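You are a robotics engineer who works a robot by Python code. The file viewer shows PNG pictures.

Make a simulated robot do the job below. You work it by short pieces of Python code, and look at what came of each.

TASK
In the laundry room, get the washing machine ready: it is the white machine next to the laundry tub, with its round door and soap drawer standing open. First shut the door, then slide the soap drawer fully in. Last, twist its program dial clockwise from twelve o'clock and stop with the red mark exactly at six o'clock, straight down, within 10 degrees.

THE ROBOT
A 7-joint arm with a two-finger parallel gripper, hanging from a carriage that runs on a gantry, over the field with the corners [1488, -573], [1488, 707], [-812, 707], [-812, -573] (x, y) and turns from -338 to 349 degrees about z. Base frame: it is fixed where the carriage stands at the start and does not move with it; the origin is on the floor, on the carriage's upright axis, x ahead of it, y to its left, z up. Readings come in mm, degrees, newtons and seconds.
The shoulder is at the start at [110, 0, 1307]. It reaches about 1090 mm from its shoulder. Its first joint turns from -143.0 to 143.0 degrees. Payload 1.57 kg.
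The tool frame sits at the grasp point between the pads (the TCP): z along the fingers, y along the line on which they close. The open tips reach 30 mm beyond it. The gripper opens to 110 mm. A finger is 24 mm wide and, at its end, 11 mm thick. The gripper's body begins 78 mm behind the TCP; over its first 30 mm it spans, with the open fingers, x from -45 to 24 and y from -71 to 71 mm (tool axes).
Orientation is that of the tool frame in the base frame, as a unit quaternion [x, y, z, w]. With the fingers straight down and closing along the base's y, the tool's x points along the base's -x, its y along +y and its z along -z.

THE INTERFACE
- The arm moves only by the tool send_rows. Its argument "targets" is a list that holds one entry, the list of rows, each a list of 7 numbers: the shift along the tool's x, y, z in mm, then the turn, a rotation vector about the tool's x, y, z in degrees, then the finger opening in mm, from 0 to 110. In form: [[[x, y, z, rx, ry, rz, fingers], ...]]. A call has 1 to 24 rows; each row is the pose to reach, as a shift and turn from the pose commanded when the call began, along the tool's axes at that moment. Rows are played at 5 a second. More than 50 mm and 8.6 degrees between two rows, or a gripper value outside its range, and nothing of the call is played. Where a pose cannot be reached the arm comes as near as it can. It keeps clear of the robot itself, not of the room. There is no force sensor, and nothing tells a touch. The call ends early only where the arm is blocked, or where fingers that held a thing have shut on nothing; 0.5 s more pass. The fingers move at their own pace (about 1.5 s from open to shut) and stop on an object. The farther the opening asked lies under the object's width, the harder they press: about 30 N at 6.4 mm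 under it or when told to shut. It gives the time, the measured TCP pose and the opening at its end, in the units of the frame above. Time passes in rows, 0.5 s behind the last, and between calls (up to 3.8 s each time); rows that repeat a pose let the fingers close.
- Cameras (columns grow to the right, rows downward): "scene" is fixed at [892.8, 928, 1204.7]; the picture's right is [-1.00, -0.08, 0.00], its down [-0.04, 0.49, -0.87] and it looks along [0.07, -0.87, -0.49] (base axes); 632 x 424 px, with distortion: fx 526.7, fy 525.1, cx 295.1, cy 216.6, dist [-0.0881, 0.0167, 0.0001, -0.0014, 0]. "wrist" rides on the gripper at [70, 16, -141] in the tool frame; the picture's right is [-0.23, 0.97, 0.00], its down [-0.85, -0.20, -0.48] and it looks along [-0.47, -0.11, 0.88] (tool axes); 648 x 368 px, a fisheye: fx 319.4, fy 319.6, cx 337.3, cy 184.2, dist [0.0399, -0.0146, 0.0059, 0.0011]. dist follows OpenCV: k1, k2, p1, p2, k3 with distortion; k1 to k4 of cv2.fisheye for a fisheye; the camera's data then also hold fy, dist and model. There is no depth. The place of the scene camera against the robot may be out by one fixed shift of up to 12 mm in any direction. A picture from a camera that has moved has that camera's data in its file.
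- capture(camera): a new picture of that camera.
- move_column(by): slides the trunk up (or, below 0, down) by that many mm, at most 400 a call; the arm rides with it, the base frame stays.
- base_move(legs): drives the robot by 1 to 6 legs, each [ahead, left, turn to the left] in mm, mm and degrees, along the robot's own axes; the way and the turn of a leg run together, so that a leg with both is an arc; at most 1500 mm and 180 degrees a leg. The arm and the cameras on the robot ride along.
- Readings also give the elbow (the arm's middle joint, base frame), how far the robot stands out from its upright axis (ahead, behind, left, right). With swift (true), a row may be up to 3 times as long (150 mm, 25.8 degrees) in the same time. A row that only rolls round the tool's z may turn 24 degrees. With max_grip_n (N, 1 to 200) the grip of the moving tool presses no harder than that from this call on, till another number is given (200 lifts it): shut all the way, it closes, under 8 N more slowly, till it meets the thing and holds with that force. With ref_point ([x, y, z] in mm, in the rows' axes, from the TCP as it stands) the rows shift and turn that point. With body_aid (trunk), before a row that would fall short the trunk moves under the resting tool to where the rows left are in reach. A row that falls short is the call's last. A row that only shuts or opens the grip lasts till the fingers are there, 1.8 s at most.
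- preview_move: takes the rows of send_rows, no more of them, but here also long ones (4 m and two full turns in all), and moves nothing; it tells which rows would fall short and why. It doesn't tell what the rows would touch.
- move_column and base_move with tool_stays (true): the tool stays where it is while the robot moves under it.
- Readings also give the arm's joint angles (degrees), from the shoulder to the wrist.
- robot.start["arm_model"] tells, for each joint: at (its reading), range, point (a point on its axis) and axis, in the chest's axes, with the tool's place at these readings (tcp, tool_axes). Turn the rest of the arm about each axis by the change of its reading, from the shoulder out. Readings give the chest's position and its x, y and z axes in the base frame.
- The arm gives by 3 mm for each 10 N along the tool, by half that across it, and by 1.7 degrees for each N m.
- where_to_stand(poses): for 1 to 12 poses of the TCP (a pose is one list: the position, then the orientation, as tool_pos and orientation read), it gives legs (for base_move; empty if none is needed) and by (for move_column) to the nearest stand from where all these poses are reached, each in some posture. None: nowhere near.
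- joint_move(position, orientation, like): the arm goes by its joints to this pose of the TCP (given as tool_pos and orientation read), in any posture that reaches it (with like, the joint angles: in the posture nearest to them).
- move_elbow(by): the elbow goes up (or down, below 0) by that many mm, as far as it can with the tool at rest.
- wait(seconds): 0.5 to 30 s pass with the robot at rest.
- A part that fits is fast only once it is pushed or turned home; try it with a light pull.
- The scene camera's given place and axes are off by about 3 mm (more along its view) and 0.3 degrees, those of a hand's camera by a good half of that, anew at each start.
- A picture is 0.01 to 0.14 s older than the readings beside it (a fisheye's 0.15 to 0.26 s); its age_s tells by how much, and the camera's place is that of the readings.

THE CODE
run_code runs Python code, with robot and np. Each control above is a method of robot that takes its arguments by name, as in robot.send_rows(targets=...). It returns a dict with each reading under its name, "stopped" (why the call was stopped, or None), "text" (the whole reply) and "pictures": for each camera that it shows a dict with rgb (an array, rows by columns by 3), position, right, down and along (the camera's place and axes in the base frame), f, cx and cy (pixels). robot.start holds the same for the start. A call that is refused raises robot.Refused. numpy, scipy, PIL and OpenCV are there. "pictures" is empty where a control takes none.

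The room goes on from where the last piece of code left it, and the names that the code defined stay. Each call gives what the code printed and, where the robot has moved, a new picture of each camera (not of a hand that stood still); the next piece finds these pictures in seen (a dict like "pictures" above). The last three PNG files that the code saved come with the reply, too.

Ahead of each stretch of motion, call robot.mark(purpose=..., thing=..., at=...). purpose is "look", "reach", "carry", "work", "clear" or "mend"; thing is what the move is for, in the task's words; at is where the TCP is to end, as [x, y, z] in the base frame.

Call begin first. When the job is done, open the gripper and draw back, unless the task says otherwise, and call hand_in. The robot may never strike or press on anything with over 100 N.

Request:
begin()

```text
The code runs in /workdir/runs/start0.
time_s: 0.0
tool_pos: [678.1, 398.7, 968.5]
orientation: [0.0, 1.0, 0.001, 0.001]
finger_gap: 110.0
joint angles: [-31.7, 34.3, -2.3, 1.2, 1.0, -35.8, 36.5]
elbow: [503.6, 269.7, 1238.3]
trunk travel left (down, up): [-400.0, 195.0]
robot x, y, heading: [4.8, -4.1, 0.0]
stands out: [746.0, 140.0, 470.0, 104.0]
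chest position: [-0.3, 1.0, 1220.7]
chest axes: [[1.0, 0.0, 0.0], [0.0, 1.0, 0.0], [0.0, 0.0, 1.0]]
at 0 s; pictures: scene, wrist
```

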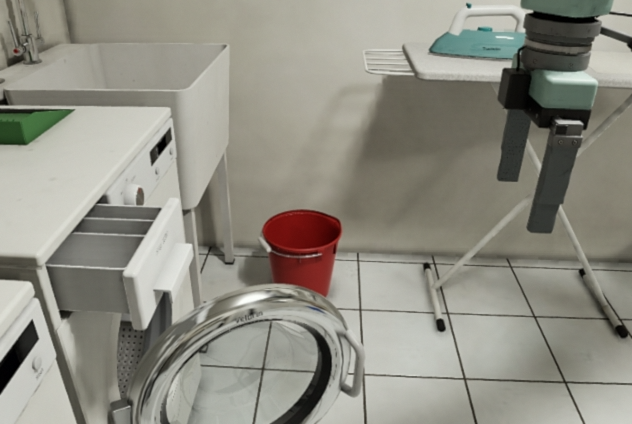

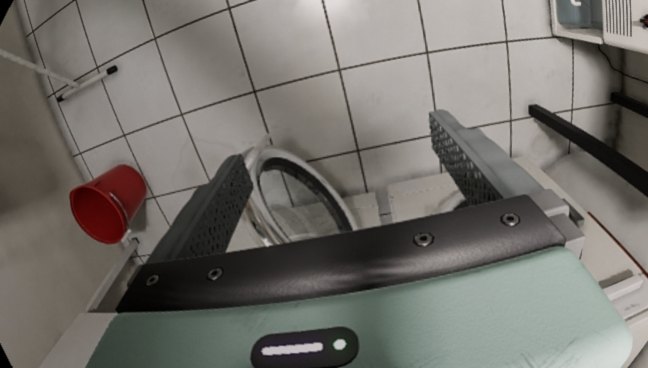

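```python
import cv2, json
from PIL import Image
s=robot.start
for k,v in s.items():
    if k!='pictures': print(k, v)
for c,p in s['pictures'].items():
    print(c,{k:v for k,v in p.items() if k!='rgb'})
def up(rgb,name,box=None,k=3):
    im=Image.fromarray(np.asarray(rgb).astype(np.uint8))
    if box: im=im.crop(box)
    im=im.resize((int(im.width*k),int(im.height*k)),Image.BICUBIC); im.save(name)
up(s['pictures']['scene']['rgb'],'s.png',None,2.5)
up(s['pictures']['wrist']['rgb'],'w.png',None,2.5)
```

```text
stopped None
text time_s: 0.0
tool_pos: [678.1, 398.7, 968.5]
orientation: [0.0, 1.0, 0.001, 0.001]
finger_gap: 110.0
joint angles: [-31.7, 34.3, -2.3, 1.2, 1.0, -35.8, 36.5]
elbow: [503.6, 269.7, 1238.3]
trunk travel left (down, up): [-400.0, 195.0]
robot x, y, heading: [4.8, -4.1, 0.0]
stands out: [746.0, 140.0, 470.0, 104.0]
chest position: [-0.3, 1.0, 1220.7]
chest axes: [[1.0, 0.0, 0.0], [0.0, 1.0, 0.0], [0.0, 0.0, 1.0]]
time_s 0.0
tool_pos [678.1, 398.7, 968.5]
orientation [0.0, 1.0, 0.001, 0.001]
finger_gap 110.0
joint angles [-31.7, 34.3, -2.3, 1.2, 1.0, -35.8, 36.5]
elbow [503.6, 269.7, 1238.3]
trunk travel left (down, up) [-400.0, 195.0]
robot x, y, heading [4.8, -4.1, 0.0]
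stands out [746.0, 140.0, 470.0, 104.0]
chest position [-0.3, 1.0, 1220.7]
chest axes [[1.0, 0.0, 0.0], [0.0, 1.0, 0.0], [0.0, 0.0, 1.0]]
arm_model {'at': [-31.68, 34.25, -2.27, 1.16, 1.02, -35.78, 36.46], 'range': [[-141.0, 141.0], [-24.0, 37.0], [-36.0, 36.0], [-17.0, 37.0], [-164.0, 164.0], [-39.0, 39.0], [-172.0, 172.0]], 'point': [[110.0, 0.0, 85.0], [192.8, 51.1, -77.7], [299.5, 120.0, -49.0], [502.7, 269.6, 16.1], [552.7, 306.5, 35.5], [678.5, 399.3, -20.3], [678.6, 399.3, -80.3]], 'axis': [[0.0, 0.0, -1.0], [1.5755, -2.553, 0.0], [0.3757, 0.2319, -1.9507], [2.357, -3.2311, 0.0699], [0.768, 0.5667, 0.2984], [1.7808, -2.4143, 0.0016], [0.0004, -0.0003, -1.0]], 'slides': [False, False, False, False, False, False, False], 'tcp': [678.6, 399.2, -253.3], 'tool_axes': [[-1.0, 0.0008, -0.0004], [0.0008, 1.0, -0.0003], [0.0004, -0.0003, -1.0]]}
scene {'position': array([ 892.8,  928. , 1204.7]), 'right': array([-0.997 , -0.0768,  0.    ]), 'down': array([-0.038 ,  0.4932, -0.8691]), 'along': array([ 0.0668, -0.8665, -0.4947]), 'f': 526.7, 'cx': 295.1, 'cy': 216.6, 'fy': 525.1, 'dist': array([-0.0881,  0.0167,  0.0001, -0.0014,  0.    ]), 'model': 'radial', 'age_s': 0.031}
wrist {'position': array([ 608.5,  414.9, 1108.8]), 'right': array([ 0.2274,  0.9738, -0.    ]), 'down': array([ 0.8553, -0.1997,  0.478 ]), 'along': array([ 0.4656, -0.1087, -0.8783]), 'f': 319.4, 'cx': 337.3, 'cy': 184.2, 'fy': 319.6, 'dist': array([ 0.0399, -0.0146,  0.0059,  0.0011]), 'model': 'fisheye', 'age_s': 0.247}
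at 0 s; pictures: s.png, w.png
```

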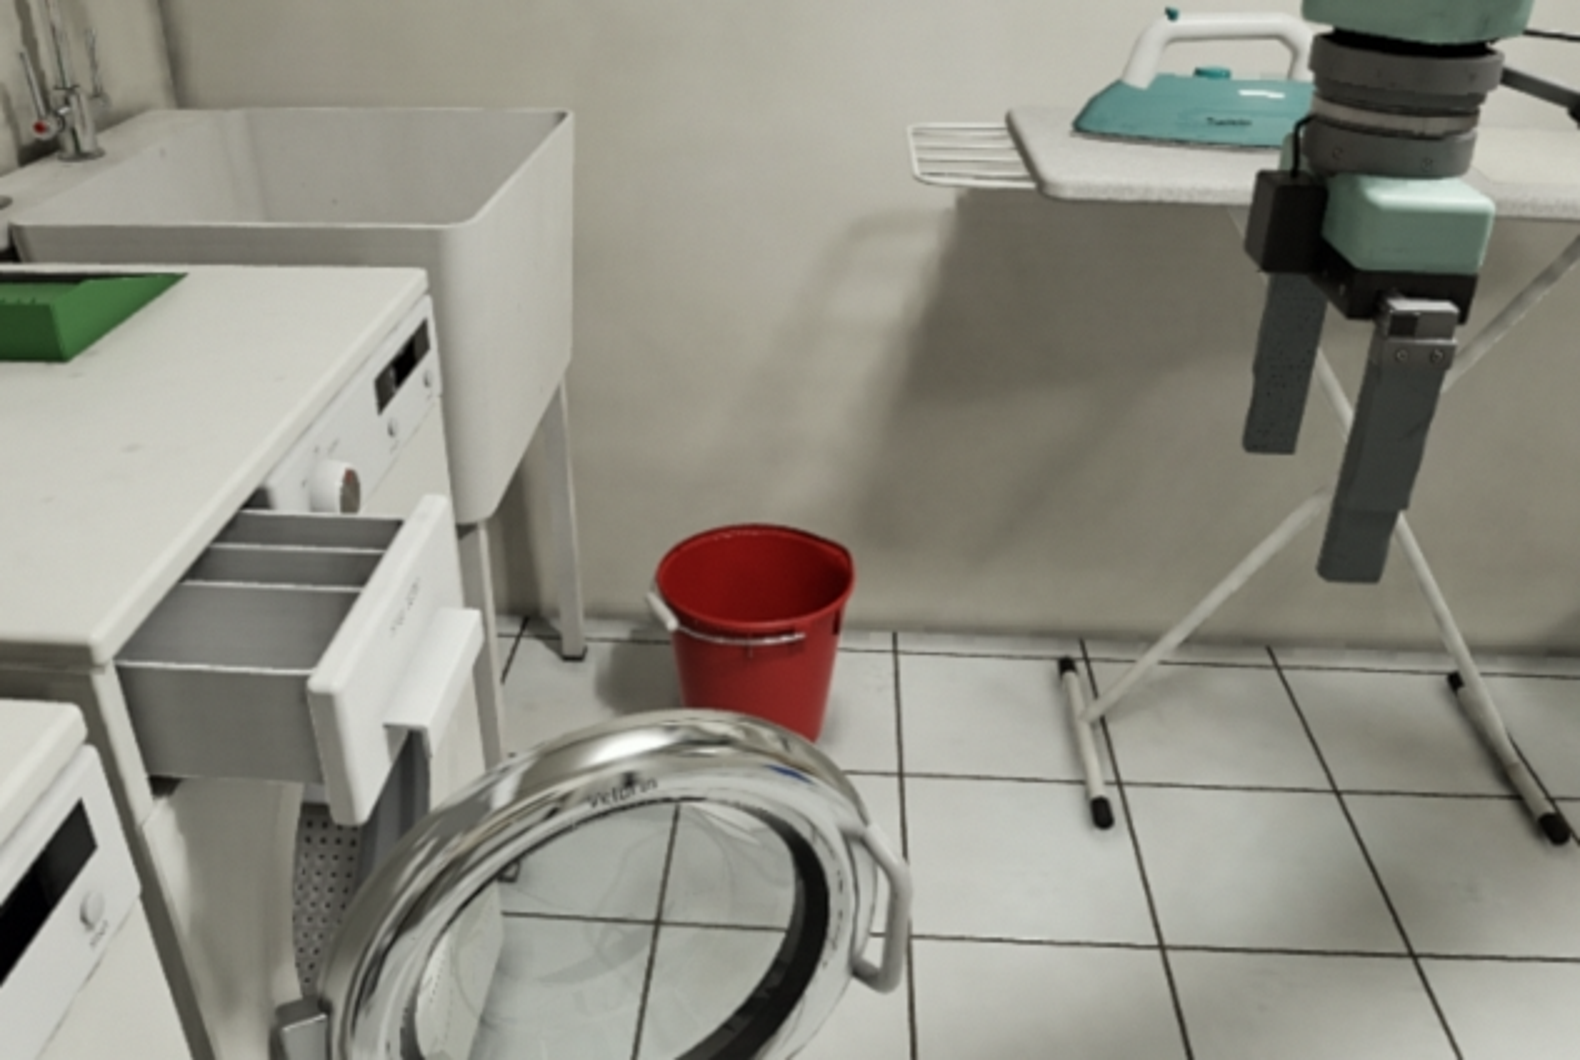

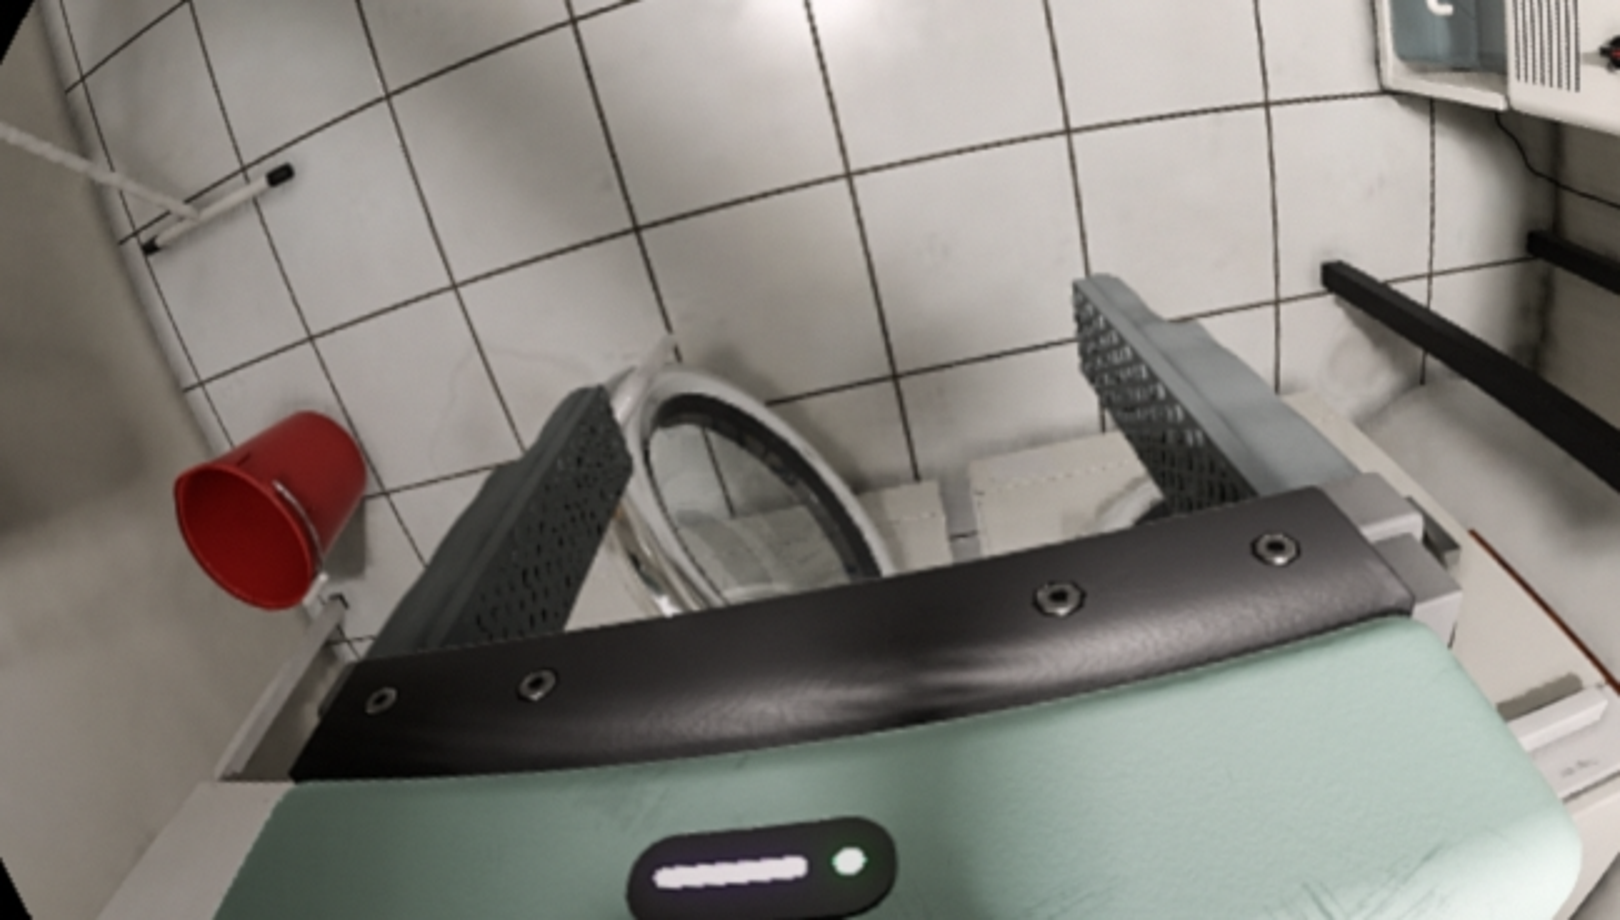

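```python
from scipy.spatial.transform import Rotation as Rot
from scipy.optimize import least_squares
np.set_printoptions(precision=1,suppress=True)
def Kof(p): return np.array([[p['f'],0,p['cx']],[0,p.get('fy',p['f']),p['cy']],[0,0,1.]])
def Rof(p):
    M=np.array([p['right'],p['down'],p['along']],float).T
    u,_,vt=np.linalg.svd(M); return u@vt
def ray(p,uv):
    pt=np.array(uv,float).reshape(1,1,2)
    if p['model']=='fisheye': 
        x=(uv[0]-p['cx'])/p['f']; y=(uv[1]-p['cy'])/p['fy']; td=np.hypot(x,y); k=p['dist']; t=td
        for _ in range(30):
            t-= (t*(1+k[0]*t**2+k[1]*t**4+k[2]*t**6+k[3]*t**8)-td)/(1+3*k[0]*t**2+5*k[1]*t**4+7*k[2]*t**6+9*k[3]*t**8)
        d=np.array([np.sin(t)*x/max(td,1e-9),np.sin(t)*y/max(td,1e-9),np.cos(t)])
    else:
        n=cv2.undistortPoints(pt,Kof(p),np.array(p['dist'],float)).ravel(); d=np.array([n[0],n[1],1.])
    d=Rof(p)@d
    return np.array(p['position'],float), d/np.linalg.norm(d)
def proj(p,P):
    P=np.atleast_2d(np.array(P,float)); c=(P-p['position'])@Rof(p)
    if p['model']=='fisheye':
        r=np.hypot(c[:,0],c[:,1]); t=np.arctan2(r,c[:,2]); k=p['dist']
        td=t*(1+k[0]*t**2+k[1]*t**4+k[2]*t**6+k[3]*t**8)
        return np.c_[p['cx']+p['f']*td*c[:,0]/np.maximum(r,1e-9),p['cy']+p['fy']*td*c[:,1]/np.maximum(r,1e-9)]
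    return cv2.projectPoints(c,np.zeros(3),np.zeros(3),Kof(p),np.array(p['dist'],float))[0].reshape(-1,2)
def hit(p,uv,ax,val):
    o,d=ray(p,uv); return o+d*(val-o[ax])/d[ax]
def tri(obs):
    A=np.zeros((3,3));b=np.zeros(3);L=[]
    for p,uv in obs:
        o,d=ray(p,uv);M=np.eye(3)-np.outer(d,d);A+=M;b+=M@o;L.append((o,M))
    X=np.linalg.solve(A,b); return X,[round(float(np.linalg.norm(M@(X-o))),1) for o,M in L]
S0=s['pictures']['scene'];W0=s['pictures']['wrist']
def q(u,v,k=2.5): return ((u+.5)/k-.5,(v+.5)/k-.5)
print('floor wrist')
for uv in [(938,481),(862,492),(735,515),(970,461),(1115,432),(1310,392),(895,377),(850,174),(638,229),(456,286),(282,174),(150,247)]:
    print(uv,hit(W0,q(*uv),2,0))
print('floor scene')
for uv in [(901,773),(1120,783),(1163,947),(660,922),(1102,820),(1067,665),(1336,791)]:
    print(uv,hit(S0,q(*uv),2,0))
print('top')
for z in (820,850,880):
  for uv in [(100,645),(425,270),(0,640),(200,266)]:
    print(z,uv,hit(S0,q(*uv),2,z))
up(S0['rgb'],'a.png',(90,260,390,424),5)
up(S0['rgb'],'b.png',(20,90,220,350),5)
up(W0['rgb'],'c.png',(220,120,400,260),7)
```

```text
floor wrist
(938, 481) [1265.8  416.8    0. ]
(862, 492) [1257.9  293.1    0. ]
(735, 515) [1253.7   79.3    0. ]
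(970, 461) [1241.4  473.2    0. ]
(1115, 432) [1243.1  713.2    0. ]
(1310, 392) [1245.3 1069.4    0. ]
(895, 377) [1073.5  385.     0. ]
(850, 174) [763.3 387.2   0. ]
(638, 229) [764.3  78.1   0. ]
(456, 286) [ 764.4 -230.7    0. ]
(282, 174) [ 493.1 -467.8    0. ]
(150, 247) [ 492.2 -827.5    0. ]
floor scene
(901, 773) [ 774.6 -538.5    0. ]
(1120, 783) [ 465.6 -537.     0. ]
(1163, 947) [ 464.5 -228.4    0. ]
(660, 922) [1078.8 -228.7    0. ]
(1102, 820) [ 503.5 -456.8    0. ]
(1067, 665) [ 501.2 -826.     0. ]
(1336, 791) [ 159.2 -537.3    0. ]
top
820 (100, 645) [1272.4  389.7  820. ]
820 (425, 270) [1278.7 -241.3  820. ]
820 (0, 640) [1330.   390.1  820. ]
820 (200, 266) [1503.2 -244.3  820. ]
850 (100, 645) [1242.8  431.7  850. ]
850 (425, 270) [1248.6 -150.1  850. ]
850 (0, 640) [1295.9  432.   850. ]
850 (200, 266) [1455.6 -152.9  850. ]
880 (100, 645) [1213.2  473.7  880. ]
880 (425, 270) [1218.5  -58.9  880. ]
880 (0, 640) [1261.8  474.   880. ]
880 (200, 266) [1408.   -61.4  880. ]
at 0 s; pictures: a.png, b.png, c.png
```

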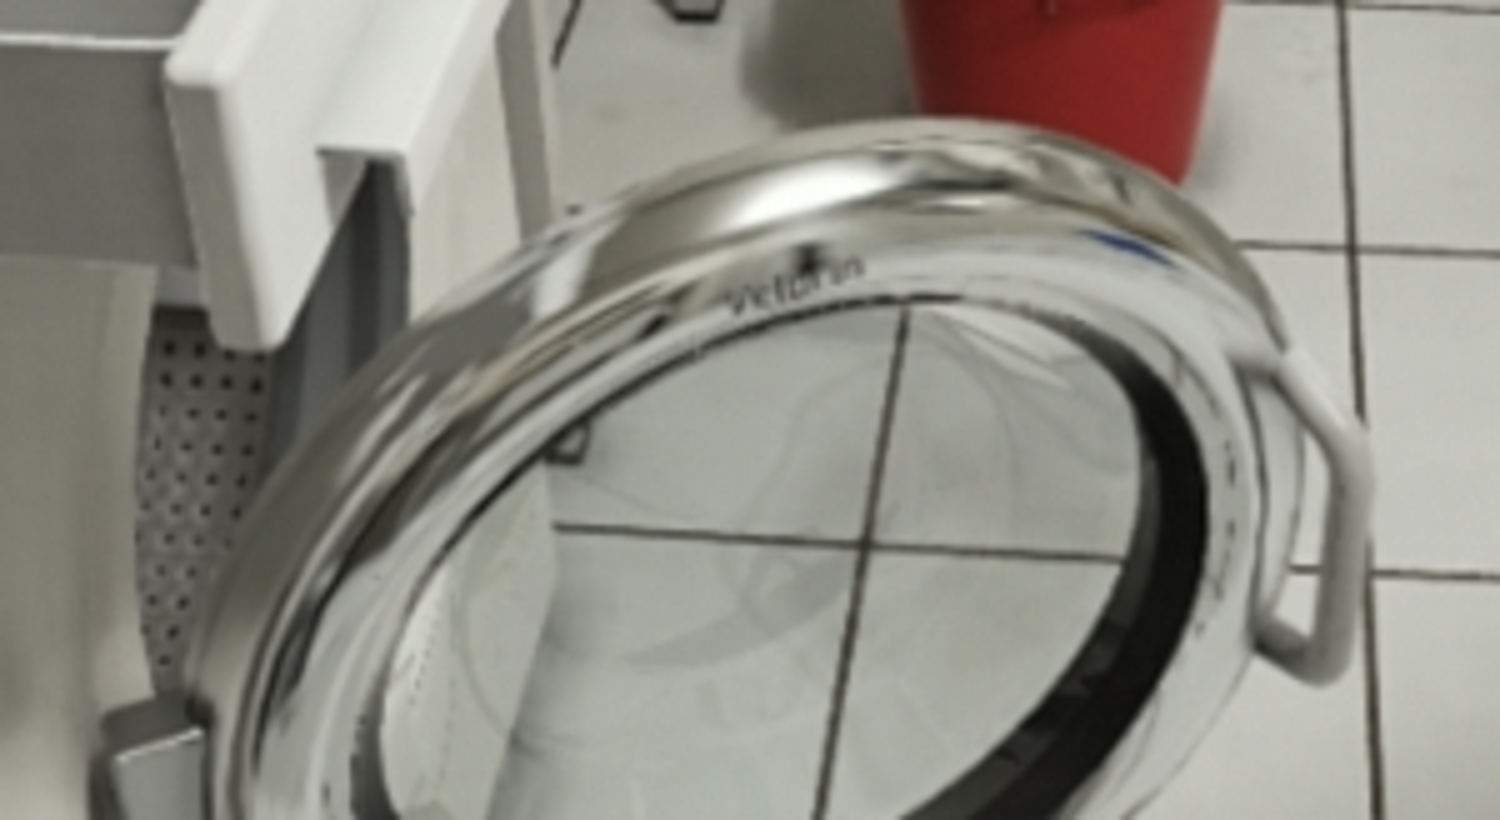

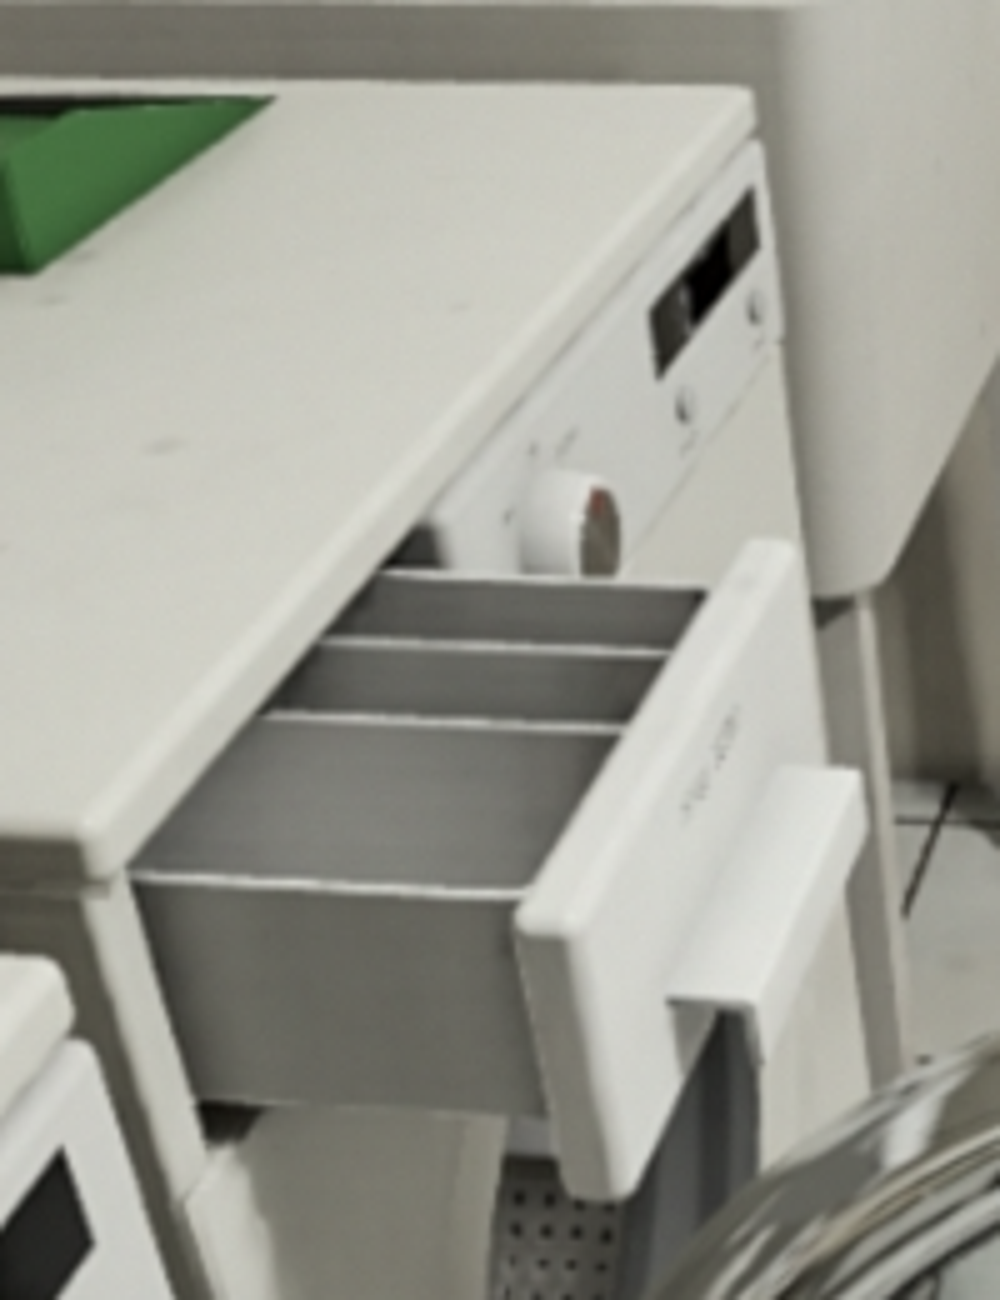

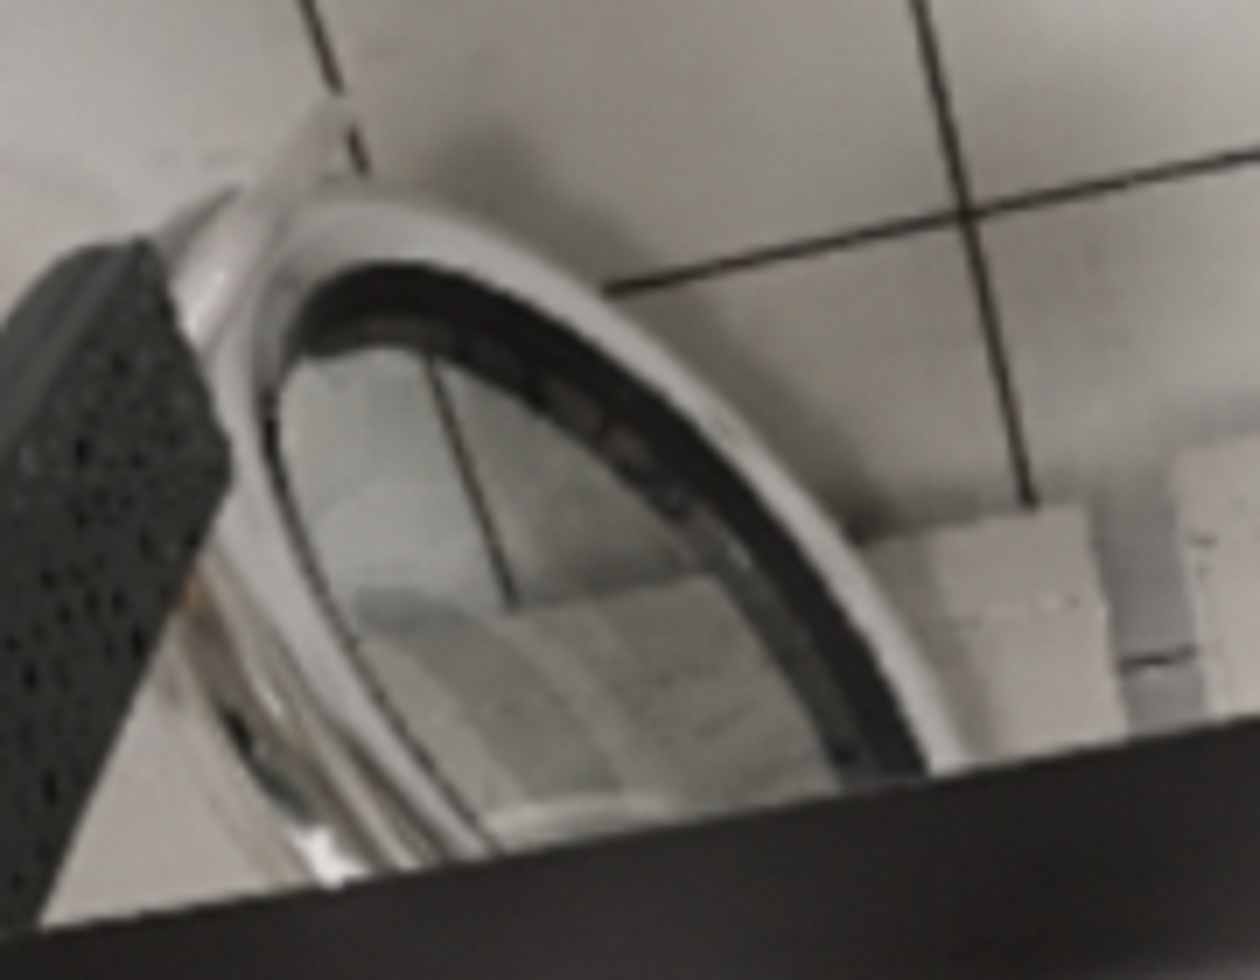

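```python
T=np.array(s['tool_pos'])
for P,uv in [(T+[12,66,-30],(1318,578)),(T+[-12,66,-30],(1380,583)),(T+[12,-55,-30],(1243,449)),(T+[-12,-55,-30],(1297,454))]:
    print(proj(S0,P),np.array(q(*uv)),hit(S0,q(*uv),1,P[1])-P)
def qq(pts,o,k): return [(o[0]+(u+.5)/k-.5,o[1]+(v+.5)/k-.5) for u,v in pts]
sp=qq([(900,295),(1000,303),(1100,335),(1170,400),(1205,480),(1205,560),(1170,660),(1100,750),(1020,815),(800,312),(700,347),(600,403),(520,470),(440,550),(380,640),(352,720),(355,800)],(90,260),5)
wp=qq([(400,262),(480,278),(560,320),(650,385),(750,485),(830,590),(890,690),(928,770),(330,285),(290,340),(265,420),(280,510),(330,620),(400,730),(480,840)],(220,120),7)
def shifted(p,d):
    p=dict(p);p['position']=np.array(p['position'])+d;return p
def circ_res(x,obs):
    c=x[:3];r=x[3];a=np.radians(x[4]); n=np.array([-np.cos(a),np.sin(a),0]);out=[]
    for p,pts in obs:
        for uv in pts:
            o,d=ray(p,uv);X=o+d*((c-o)@n)/(d@n);out.append(np.linalg.norm(X-c)-r)
    return out
for sh in ([0,0,0],[-7,0,0],[-7,0,-4],[-7,4,4]):
    S=shifted(S0,sh)
    r=least_squares(circ_res,[1020,230,470,150,55],args=([(S,sp),(W0,wp)],));print(sh,r.x,np.std(r.fun))
    print(' handle',tri([(S,(355,393)),(W0,(267,135))]),tri([(S,(360,348)),(W0,(267,135))]))
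```

```text
[[531.3 227.1]] [526.9 230.9] [ 3.5  0.  -4.7]
[[554.9 228. ]] [551.7 232.9] [ 1.8  0.  -5.9]
[[500.2 175.9]] [496.9 179.3] [ 3.1  0.  -4.7]
[[520.  176.7]] [518.5 181.3] [ 0.5  0.  -6.2]
[0, 0, 0] [1028.4  251.8  431.3  173.5   59.6] 4.083544186373867
 handle (array([826.7, 184.7, 372.8]), [2.4, 2.4]) (array([808.1, 214.6, 507.9]), [24.9, 24.9])
[-7, 0, 0] [1021.5  252.   435.2  171.2   59.6] 2.9395748129178183
 handle (array([822.3, 188.5, 379.6]), [0.3, 0.3]) (array([803.9, 217.8, 513.2]), [22.0, 22.0])
[-7, 0, -4] [1022.   250.3  430.2  171.3   59.5] 3.054438743964638
 handle (array([822.8, 187.6, 375.4]), [1.0, 1.0]) (array([804.4, 216.9, 508.9]), [21.3, 21.3])
[-7, 4, 4] [1022.2  252.1  435.2  171.9   59.8] 2.8571449574618577
 handle (array([822.1, 188.6, 379.4]), [0.5, 0.5]) (array([803.6, 218. , 513.7]), [21.9, 21.9])
at 0 s; pictures: none, as the robot has not moved
```

```python
SH=np.array([-4.,0,4]); S=shifted(S0,SH)
r=least_squares(circ_res,[1020,230,470,150,55],args=([(S,sp),(W0,wp)],));print(r.x,np.round(r.fun,1))
D=r.x.copy()
from PIL import ImageDraw
def overlay(p,curves,name,box=None,k=3):
    im=Image.fromarray(np.asarray(p['rgb']).astype(np.uint8)); box=box or (0,0,im.width,im.height)
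    im=im.crop(box); im=im.resize((int(im.width*k),int(im.height*k)),Image.BICUBIC); d=ImageDraw.Draw(im)
    cols=['red','lime','blue','yellow','magenta','cyan','orange']
    for i,c in enumerate(curves):
        for u,v in proj(p,c):
            u=(u-box[0]+.5)*k-.5;v=(v-box[1]+.5)*k-.5; d.ellipse((u-1.5,v-1.5,u+1.5,v+1.5),fill=cols[i%7])
    im.save(name)
def ring(c,r,a,off=0,n=90):
    a=np.radians(a);N=np.array([-np.cos(a),np.sin(a),0]);U=np.array([-np.sin(a),-np.cos(a),0]);t=np.linspace(0,2*np.pi,n,endpoint=False)
    return np.array(c)+off*N+r*(np.outer(np.cos(t),U)+np.outer(np.sin(t),[0,0,1]))
cv=[ring(D[:3],D[3],D[4]),ring(D[:3],220,D[4],-10),ring(D[:3],220,D[4],-45)]
overlay(S,cv,'a.png',(90,260,390,424),5);overlay(W0,cv,'c.png',(220,120,400,260),7)
A=lambda u,v:qq([(u,v)],(90,260),5)[0]; B=lambda u,v:qq([(u,v)],(20,90),5)[0]
for x in (1230,1240):
    print('hinge',hit(S,A(105,718),0,x),hit(S,A(113,760),0,x))
    print('dial base',hit(S,B(535,520),0,x),'drawer root',hit(S,B(133,873),0,x),hit(S,B(198,1098),0,x),'panel',hit(S,B(760,140),0,x),hit(S,B(783,340),0,x))
for z in (470,485,500): print('hinge top',[hit(S,A(*uv),2,z) for uv in [(105,718),(113,760),(203,730),(185,695)]])
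print('dial face',[hit(S,B(600,535),0,x) for x in (1200,1210)])
for y in (410,420): print('drawer front',[hit(S,B(*uv),1,y) for uv in [(517,920),(570,922),(625,1195),(570,1190)]])
```

```text
[1024.   253.6  438.5  172.2   59.8] [  0.5  -2.2  -2.2  -2.8  -0.8   0.5   0.6  -4.9 -13.5   1.3   1.9   1.3
  -1.    0.    0.8   0.4  -3.    2.6   5.5   5.4   6.6   4.1  -0.   -2.6
  -2.6  -1.6  -3.    3.1   4.1   1.3  -1.1   1.6]
hinge [1230.   377.6  533.4] [1230.   379.7  515.5]
dial base [1230.   172.4  809.4] drawer root [1230.   435.5  847.5] [1230.   435.6  777.3] panel [1230.  -111.   845.2] [1230.  -110.8  753.4]
hinge [1240.   361.5  513.6] [1240.   363.6  495.2]
dial base [1240.   150.2  797.7] drawer root [1240.   421.1  836.9] [1240.   421.2  764.6] panel [1240.  -141.4  834.5] [1240.  -141.3  740.1]
hinge top [array([1262.,  326.,  470.]), array([1252.4,  343.7,  470. ]), array([1225.4,  327.7,  470. ]), array([1237.2,  313. ,  470. ])]
hinge top [array([1254.4,  338.2,  485. ]), array([1245. ,  355.6,  485. ]), array([1218.6,  339.9,  485. ]), array([1230.1,  325.5,  485. ])]
hinge top [array([1246.9,  350.4,  500. ]), array([1237.6,  367.5,  500. ]), array([1211.7,  352.1,  500. ]), array([1223.,  338.,  500.])]
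dial face [array([1200. ,  191.6,  814.9]), array([1210. ,  167.9,  802.2])]
drawer front [array([1146.3,  410. ,  820.5]), array([1132.4,  410. ,  820.7]), array([1131.8,  410. ,  730.1]), array([1147.1,  410. ,  730.6])]
drawer front [array([1141.4,  420. ,  828. ]), array([1127.7,  420. ,  828.2]), array([1127.1,  420. ,  739.3]), array([1142.1,  420. ,  739.8])]
at 0 s; pictures: a.png, c.png
```

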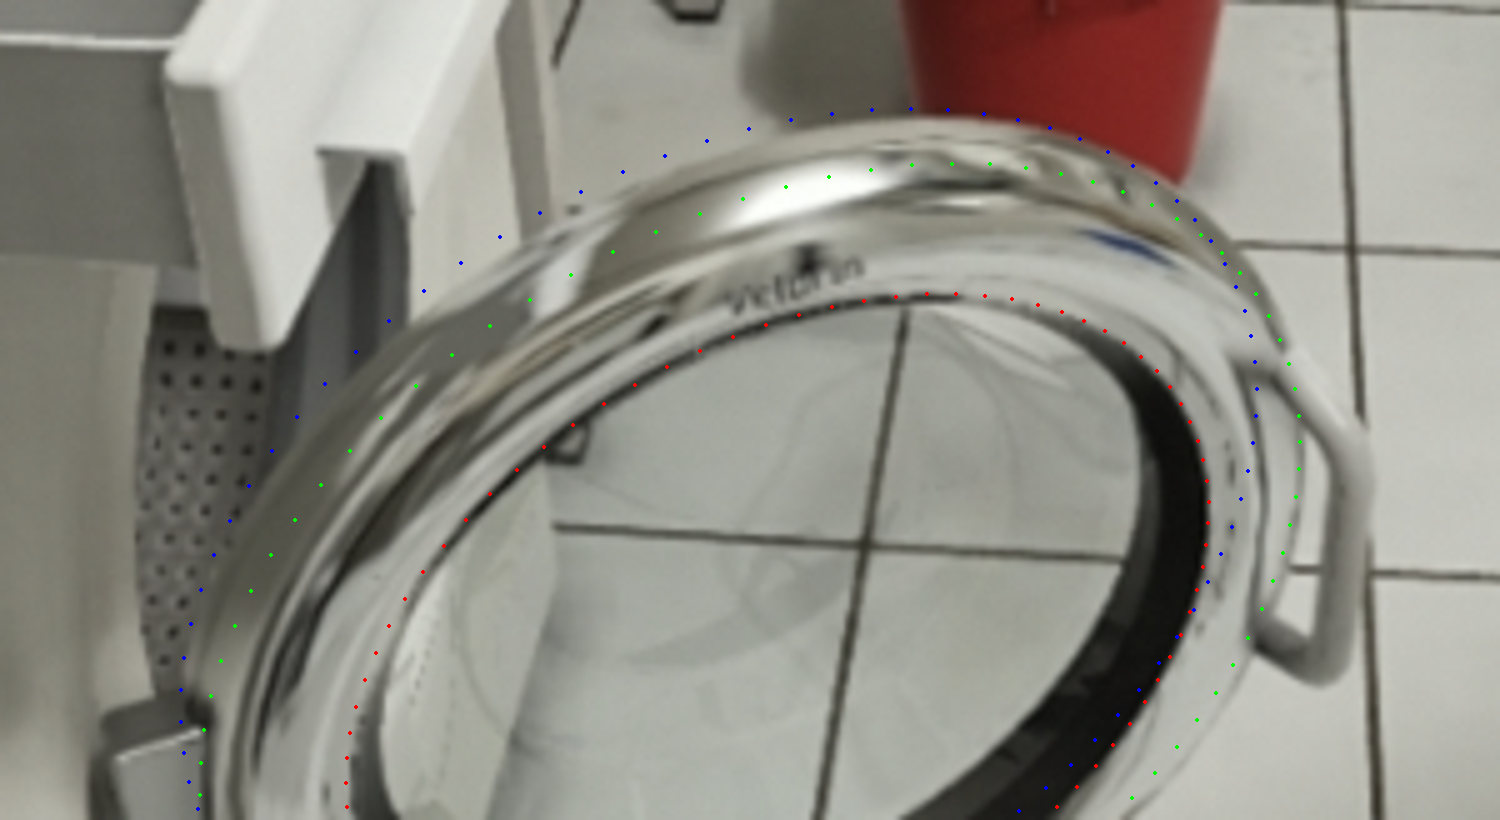

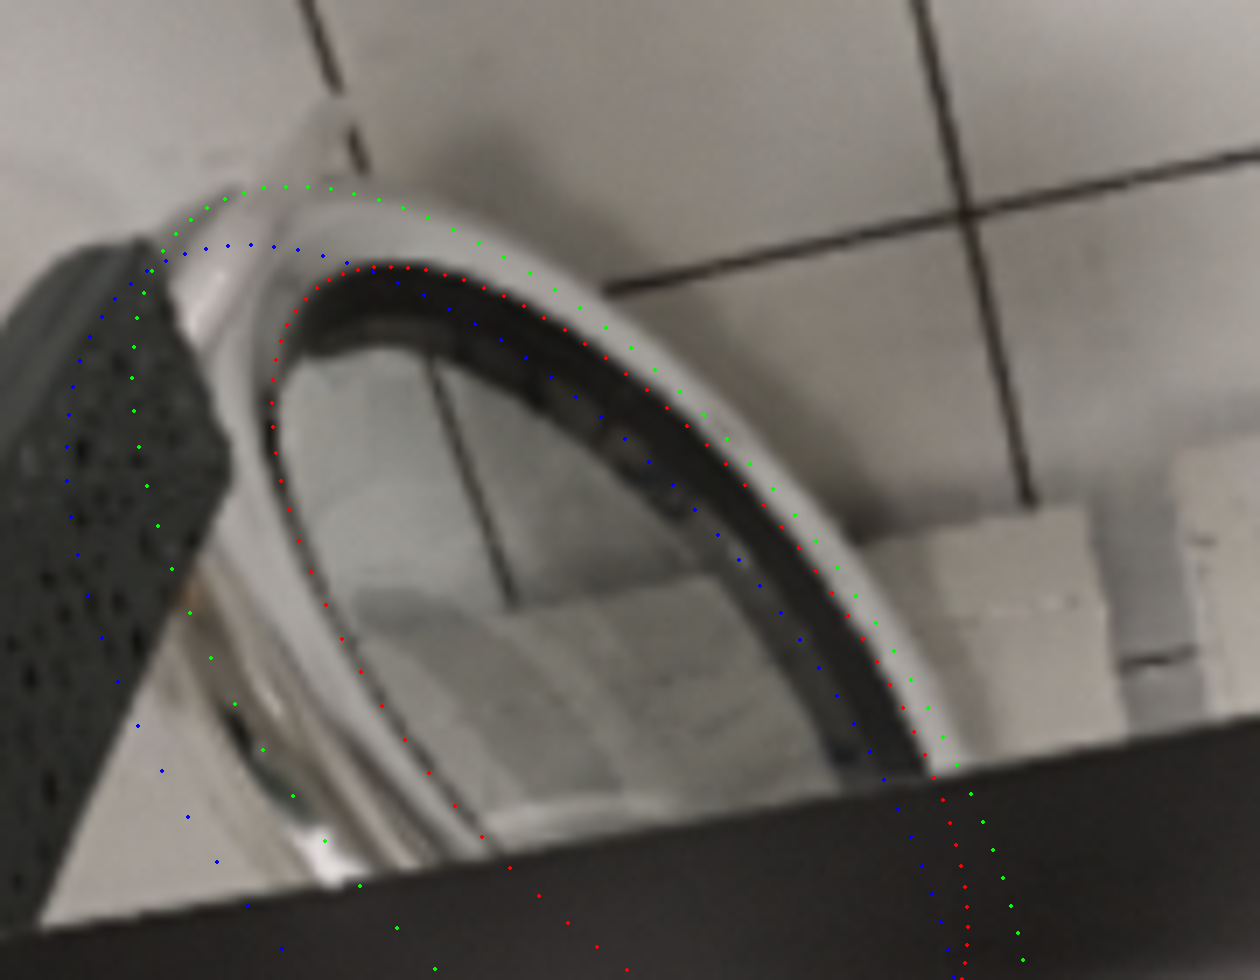

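```python
AM=s['arm_model'];q0=np.array(AM['at']);RG=np.array(AM['range']);PT=np.array(AM['point']);AX=np.array(AM['axis'])
def fk(qv,pts=False):
    R=np.eye(3);t=np.zeros(3);J=[]
    for i in range(7):
        J.append(R@PT[i]+t)
        Ri=Rot.from_rotvec(AX[i]*np.radians(qv[i]-q0[i])).as_matrix()
        t=t+R@(PT[i]-Ri@PT[i]);R=R@Ri
    P=R@np.array(AM['tcp'])+t;Rt=R@np.array(AM['tool_axes']).T
    return (P,Rt,np.array(J)) if pts else (P,Rt)
def ori(yaw,pitch,roll=0):
    R0=np.array([[0,0,1],[0,1,0],[-1,0,0]],float)
    R0=np.array([[0,0,1.],[0,-1,0],[1,0,0]]) # x up, y -Y, z +X
    return Rot.from_euler('z',yaw,degrees=True).as_matrix()@Rot.from_euler('y',pitch,degrees=True).as_matrix()@R0@Rot.from_euler('z',roll,degrees=True).as_matrix()
print(ori(0,90,0),ori(0,90,180),Rot.from_quat(s['orientation']).as_matrix())
def ik(P,R,chest,head=0,qi=None):
    Rh=Rot.from_euler('z',head,degrees=True).as_matrix();Pc=Rh.T@(np.array(P)-chest);Rc=Rh.T@R
    qi=q0 if qi is None else np.array(qi,float)
    def f(x):
        p,r=fk(x);return np.r_[p-Pc,300*Rot.from_matrix(r@Rc.T).as_rotvec(),0.02*(x-qi),0.05*x[2]]
    r=least_squares(f,np.clip(qi,RG[:,0]+.01,RG[:,1]-.01),bounds=(RG[:,0],RG[:,1]));return r.x,np.linalg.norm(r.fun[:6])
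print(fk(np.zeros(7),True))
def pose(P,R): return [float(v) for v in P]+[float(v) for v in Rot.from_matrix(R).as_quat()]
for roll in (0,180,90,-90):
    ps=[pose([800,300,640],ori(-35,25,roll)),pose([880,195,580],ori(-35,25,roll)),pose([1185,-20,580],ori(0,25,roll)),pose([1200,330,790],ori(0,10,roll)),pose([1210,130,790],ori(0,0,roll))]
    print(roll,robot.where_to_stand(poses=ps)['text'])
```

```text
[[ 1.  0.  0.]
 [ 0. -1.  0.]
 [ 0.  0. -1.]] [[-1. -0.  0.]
 [-0.  1.  0.]
 [-0. -0. -1.]] [[-1. -0.  0.]
 [ 0.  1.  0.]
 [-0.  0. -1.]]
(array([ 115.4,    2.6, -899. ]), array([[-1., -0.,  0.],
       [-0.,  1.,  0.],
       [-0.,  0., -1.]]), array([[ 110. ,    0. ,   85. ],
       [ 207.3,    0. ,  -77.7],
       [ 207.3,    2.6, -207.9],
       [ 215.3,    2.6, -468.4],
       [ 215.2,    2.6, -533.5],
       [ 115.4,    2.6, -666. ],
       [ 115.4,    2.6, -726. ]]))
0 legs: [[300.0, 0.0, 0.0]]
by: -300.0
180 legs: [[300.0, 0.0, 0.0]]
by: -300.0
90 legs: [[300.0, 0.0, 0.0]]
by: -300.0
-90 legs: [[300.0, 0.0, 0.0]]
by: -300.0
at 0 s; pictures: scene, wrist
```

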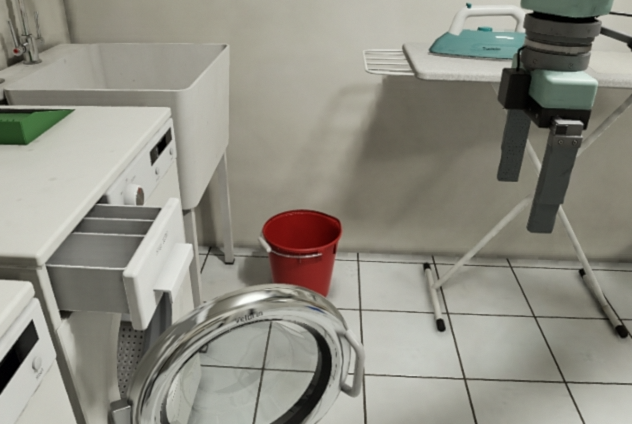

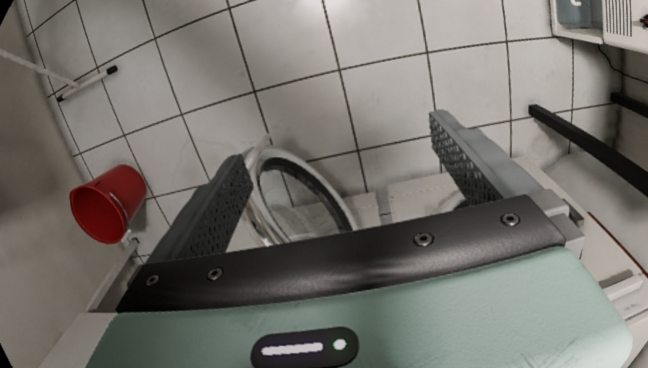

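```python
ch0=np.array(s['chest position'])
V=([690,350,700],ori(-22,18,180))
qv,e=ik(*V,ch0,0,[-50,20,0,-3,60,20,-40]);print('view',qv,e)
path=[V,([840,240,595],ori(-35,18,180)),([870,190,585],ori(-35,18,180)),([1000,30,585],ori(-20,18,180)),([1190,-20,585],ori(0,18,180)),([1080,0,640],ori(0,15,180)),([1040,330,790],ori(0,10,180)),([1200,330,790],ori(0,10,180)),([1100,130,790],ori(0,0,90)),([1215,130,790],ori(0,0,90)),([1215,130,790],ori(0,0,180)),([1215,130,790],ori(0,0,270))]
for b in ([400,0,0],[440,0,0],[440,40,0],[480,0,0]):
    qi=qv;print(b)
    for P,R in path:
        qi,e=ik(P,R,ch0+b,0,qi);print('  ',P,qi,round(e,1))
def rows_to(P0,R0,poses):
    out=[]
    for P,R,g in poses:
        out.append([float(v) for v in np.r_[R0.T@(np.array(P)-P0),np.degrees(Rot.from_matrix(R0.T@R).as_rotvec()),g]])
    return out
print(robot.preview_move(targets=[rows_to(T,Rot.from_quat(s['orientation']).as_matrix(),[(V[0],V[1],110)])])['text'])
```

```text
view [-48.3  16.9   5.9  -0.   92.7  17.2 -55.1] 2.7209199877585752
[400, 0, 0]
   [690, 350, 700] [-65.9  19.6  -8.5 -17.  100.7  26.3  10. ] 0.0
   [840, 240, 595] [-58.3  14.8   2.5 -10.6  90.6  22.8  -2.3] 0.0
   [870, 190, 585] [-51.2  14.2   3.  -10.7  81.8  22.5   0.6] 0.0
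   [1000, 30, 585] [-32.   14.    9.5  -9.7  35.9  19.9   8.9] 0.0
   [1190, -20, 585] [-11.9  11.9   7.    6.1  -0.6   3.6  12.5] 0.0
   [1080, 0, 640] [ -7.3  17.4   4.  -10.7  -0.3  21.7   5.1] 0.0
   [1040, 330, 790] [-37.4  24.4  -1.  -15.4  41.4  23.8  -8.4] 0.0
   [1200, 330, 790] [-32.5  23.6   2.9  -6.1  43.3  13.4 -28.6] 0.0
   [1100, 130, 790] [-25.5  22.2   6.7 -15.3  13.3  27.7 -86.2] 0.0
   [1215, 130, 790] [-17.5  22.9   3.5  -9.   13.1  19.1 -94.6] 0.0
   [1215, 130, 790] [ -0.4  22.4  -7.4  -8.4  16.7  19.3 -14.9] 0.0
   [1215, 130, 790] [ 10.1  21.4 -13.7  -6.9  17.9  18.4  67.6] 0.0
[440, 0, 0]
   [690, 350, 700] [-39.4  10.  -21.5  -5.1  80.8  35.4 -21. ] 0.0
   [840, 240, 595] [-38.1  11.6  -8.3  -7.   83.8  28.2  -9.4] 0.0
   [870, 190, 585] [-40.3  12.8  -3.7 -10.1  79.7  26.    0.9] 0.0
   [1000, 30, 585] [-26.6  13.5   6.2 -11.2  34.9  23.1  10.2] 0.0
   [1190, -20, 585] [-11.3  14.5   6.6  -1.4  -1.7  11.   11.2] 0.0
   [1080, 0, 640] [ -6.8  16.7   3.6 -12.3  -0.   24.6   4.8] 0.0
   [1040, 330, 790] [-39.6  24.1  -1.7 -17.   43.6  25.8  -3.9] 0.0
   [1200, 330, 790] [-33.9  24.3   2.2  -9.1  40.   16.3 -21.8] 0.0
   [1100, 130, 790] [-28.6  21.4   7.7 -17.   14.5  30.4 -82.8] 0.0
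   [1215, 130, 790] [-19.1  23.    3.9 -11.6  12.9  22.4 -92.2] 0.0
   [1215, 130, 790] [ -2.8  22.6  -6.7 -11.1  16.4  22.8 -11.4] 0.0
   [1215, 130, 790] [  6.4  22.  -12.4 -10.1  17.7  22.2  72.5] 0.0
[440, 40, 0]
   [690, 350, 700] [-56.8  17.1 -15.5 -17.  103.   29.2  16.7] 0.0
   [840, 240, 595] [-54.5  14.2   0.1 -13.1  86.2  24.1  10.1] 0.0
   [870, 190, 585] [-49.5  13.5   2.1 -13.   77.6  23.7  12.5] 0.0
   [1000, 30, 585] [-32.7  12.8  10.9 -11.   31.9  21.7  17.1] 0.0
   [1190, -20, 585] [-13.   13.4   9.2   0.2  -6.9   9.9  19.5] 0.0
   [1080, 0, 640] [ -5.8  16.5   5.9 -11.9  -5.3  24.4   8.1] 0.0
   [1040, 330, 790] [-20.4  22.9 -12.5 -17.   44.8  28.1  -8.2] 0.0
   [1200, 330, 790] [-24.7  24.5  -2.1 -10.5  36.1  17.9 -19.2] 0.0
   [1100, 130, 790] [-29.6  20.9  11.6 -17.    8.6  30.6 -79.3] 0.0
   [1215, 130, 790] [-17.   22.9   5.2 -12.    7.9  22.9 -89.1] 0.0
   [1215, 130, 790] [ -0.2  22.7  -5.8 -11.8  11.7  23.3  -8.5] 0.0
   [1215, 130, 790] [  8.5  22.3 -11.3 -11.   13.2  22.7  76.1] 0.0
[480, 0, 0]
   [690, 350, 700] [-43.4   8.3 -21.9  -2.5  79.2  36.1 -25.9] 0.0
   [840, 240, 595] [-36.2   9.8 -10.8  -5.8  82.5  29.8 -10.4] 0.0
   [870, 190, 585] [-38.6  11.6  -6.2 -10.1  80.6  27.6   3.1] 0.0
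   [1000, 30, 585] [-27.8  12.6   5.4 -12.3  36.3  25.1  14.1] 0.0
   [1190, -20, 585] [-13.2  14.7   7.4  -4.4  -1.   14.8  11.7] 0.0
   [1080, 0, 640] [ -7.9  15.7   4.  -13.5   0.6  27.2   5.7] 0.0
   [1040, 330, 790] [-27.2  22.8 -12.7 -17.   51.7  28.6  -7.5] 0.0
   [1200, 330, 790] [-30.3  24.5  -2.  -11.3  40.9  19.4 -19.1] 0.0
   [1100, 130, 790] [-51.5  19.6  20.1 -17.   14.6  29.2 -70.5] 0.0
   [1215, 130, 790] [-28.2  22.6   9.1 -13.4  11.7  24.6 -86.3] 0.0
   [1215, 130, 790] [ -8.2  22.5  -4.  -13.6  16.   26.   -6.6] 0.0
   [1215, 130, 790] [  1.9  22.1 -10.5 -12.8  17.7  25.7  77.2] 0.0
every row is in reach
at 0 s; pictures: scene, wrist
```

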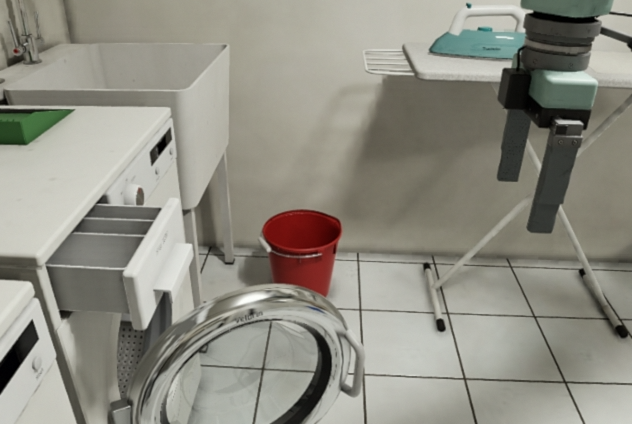

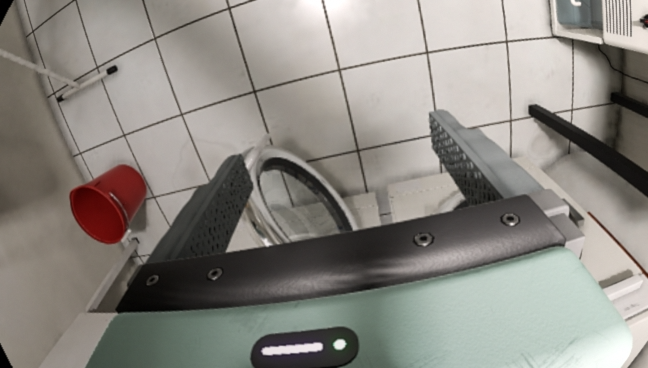

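```python
V=([690,320,695],ori(-20,24,180))
qv,e=ik(*V,ch0,0,[-45,18,0,-3,70,17,-40]);print('view',qv,e)
qi=qv
for bx in range(0,421,60):
    qi,e=ik(*V,ch0+[bx,-bx/14,0],0,qi);print(bx,qi,round(e,1))
print([ (fk(q0+(qv-q0)*t)[0]+ch0).round() for t in np.linspace(0,1,7)])
robot.mark(purpose='reach',thing='washing machine door',at=V[0])
r=robot.joint_move(position=V[0],orientation=pose(*V)[3:],like=[float(v) for v in qv]);print(r['text'],r['stopped'])
print(fk(np.array(r['joint angles']))[0]+r['chest position'])
```

```text
view [-37.3  20.8   1.2  -7.1  75.1  16.7 -35.9] 0.0006874293489918674
0 [-36.2  20.8   0.5  -7.   75.2  16.9 -36.4] 0.0
60 [-37.6  21.5  -1.6 -10.4  71.7  19.3 -24.2] 0.0
120 [-42.1  21.7  -2.  -13.1  71.7  21.  -14. ] 0.0
180 [-48.   21.7  -2.  -15.2  73.7  22.1  -5.1] 0.0
240 [-54.8  21.6  -1.9 -16.9  77.3  22.7   2.7] 0.0
300 [-50.6  20.4  -9.2 -17.   85.5  25.    5.2] 0.0
360 [-52.6  19.6 -12.6 -17.   92.9  26.1   8. ] 0.0
420 [-58.2  19.2 -14.2 -17.  100.5  26.4  10.5] 0.0
[array([678., 400., 967.]), array([676., 491., 893.]), array([676., 557., 846.]), array([694., 577., 811.]), array([719., 540., 771.]), array([726., 446., 726.]), array([690., 320., 695.])]
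time_s: 4.7
tool_pos: [690.4, 320.4, 694.9]
orientation: [0.147, 0.828, -0.093, 0.534]
finger_gap: 110.0
joint angles: [-18.4, 25.7, -22.0, -10.9, 93.2, 24.3, -39.6]
elbow: [384.8, 297.0, 983.0]
trunk travel left (down, up): [-400.0, 195.0]
robot x, y, heading: [4.8, -4.1, 0.0]
stands out: [742.0, 140.0, 461.0, 100.0]
chest position: [-0.4, 1.0, 1220.5]
chest axes: [[1.0, 0.0, -0.0001], [0.0, 1.0, 0.0], [0.0001, 0.0, 1.0]] None
[589.9 398.9 846.7]
at 5 s; pictures: scene, wrist
```

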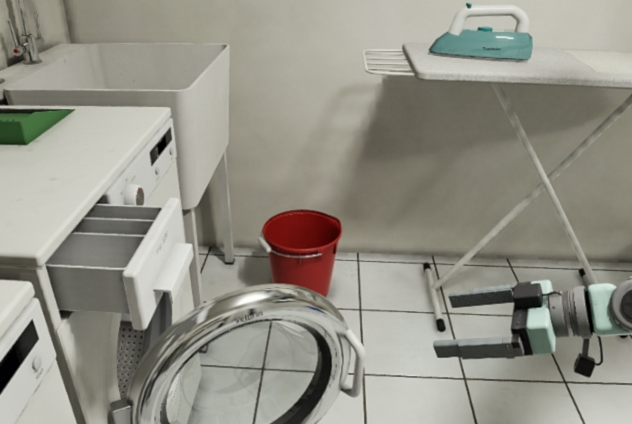

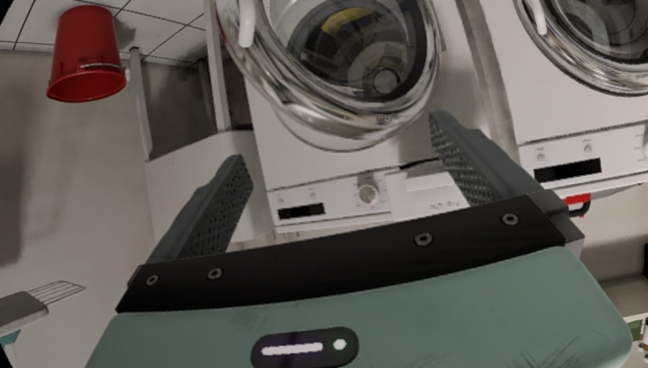

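```python
W1=seen['wrist'];S1=seen['scene'];print({k:v for k,v in W1.items() if k!='rgb'})
up(W1['rgb'],'a.png',(200,0,500,170),5)
up(W1['rgb'],'b.png',(255,140,485,250),7)
up(S1['rgb'],'c.png',(420,270,632,390),6)
```

```text
{'position': array([547.3, 388.8, 689.6]), 'right': array([0.4, 0.9, 0.2]), 'down': array([-0.1, -0.2,  1. ]), 'along': array([ 0.9, -0.4,  0.1]), 'f': 319.4, 'cx': 337.3, 'cy': 184.2, 'fy': 319.6, 'dist': array([ 0., -0.,  0.,  0.]), 'model': 'fisheye', 'age_s': 0.238}
at 5 s; pictures: a.png, b.png, c.png
```

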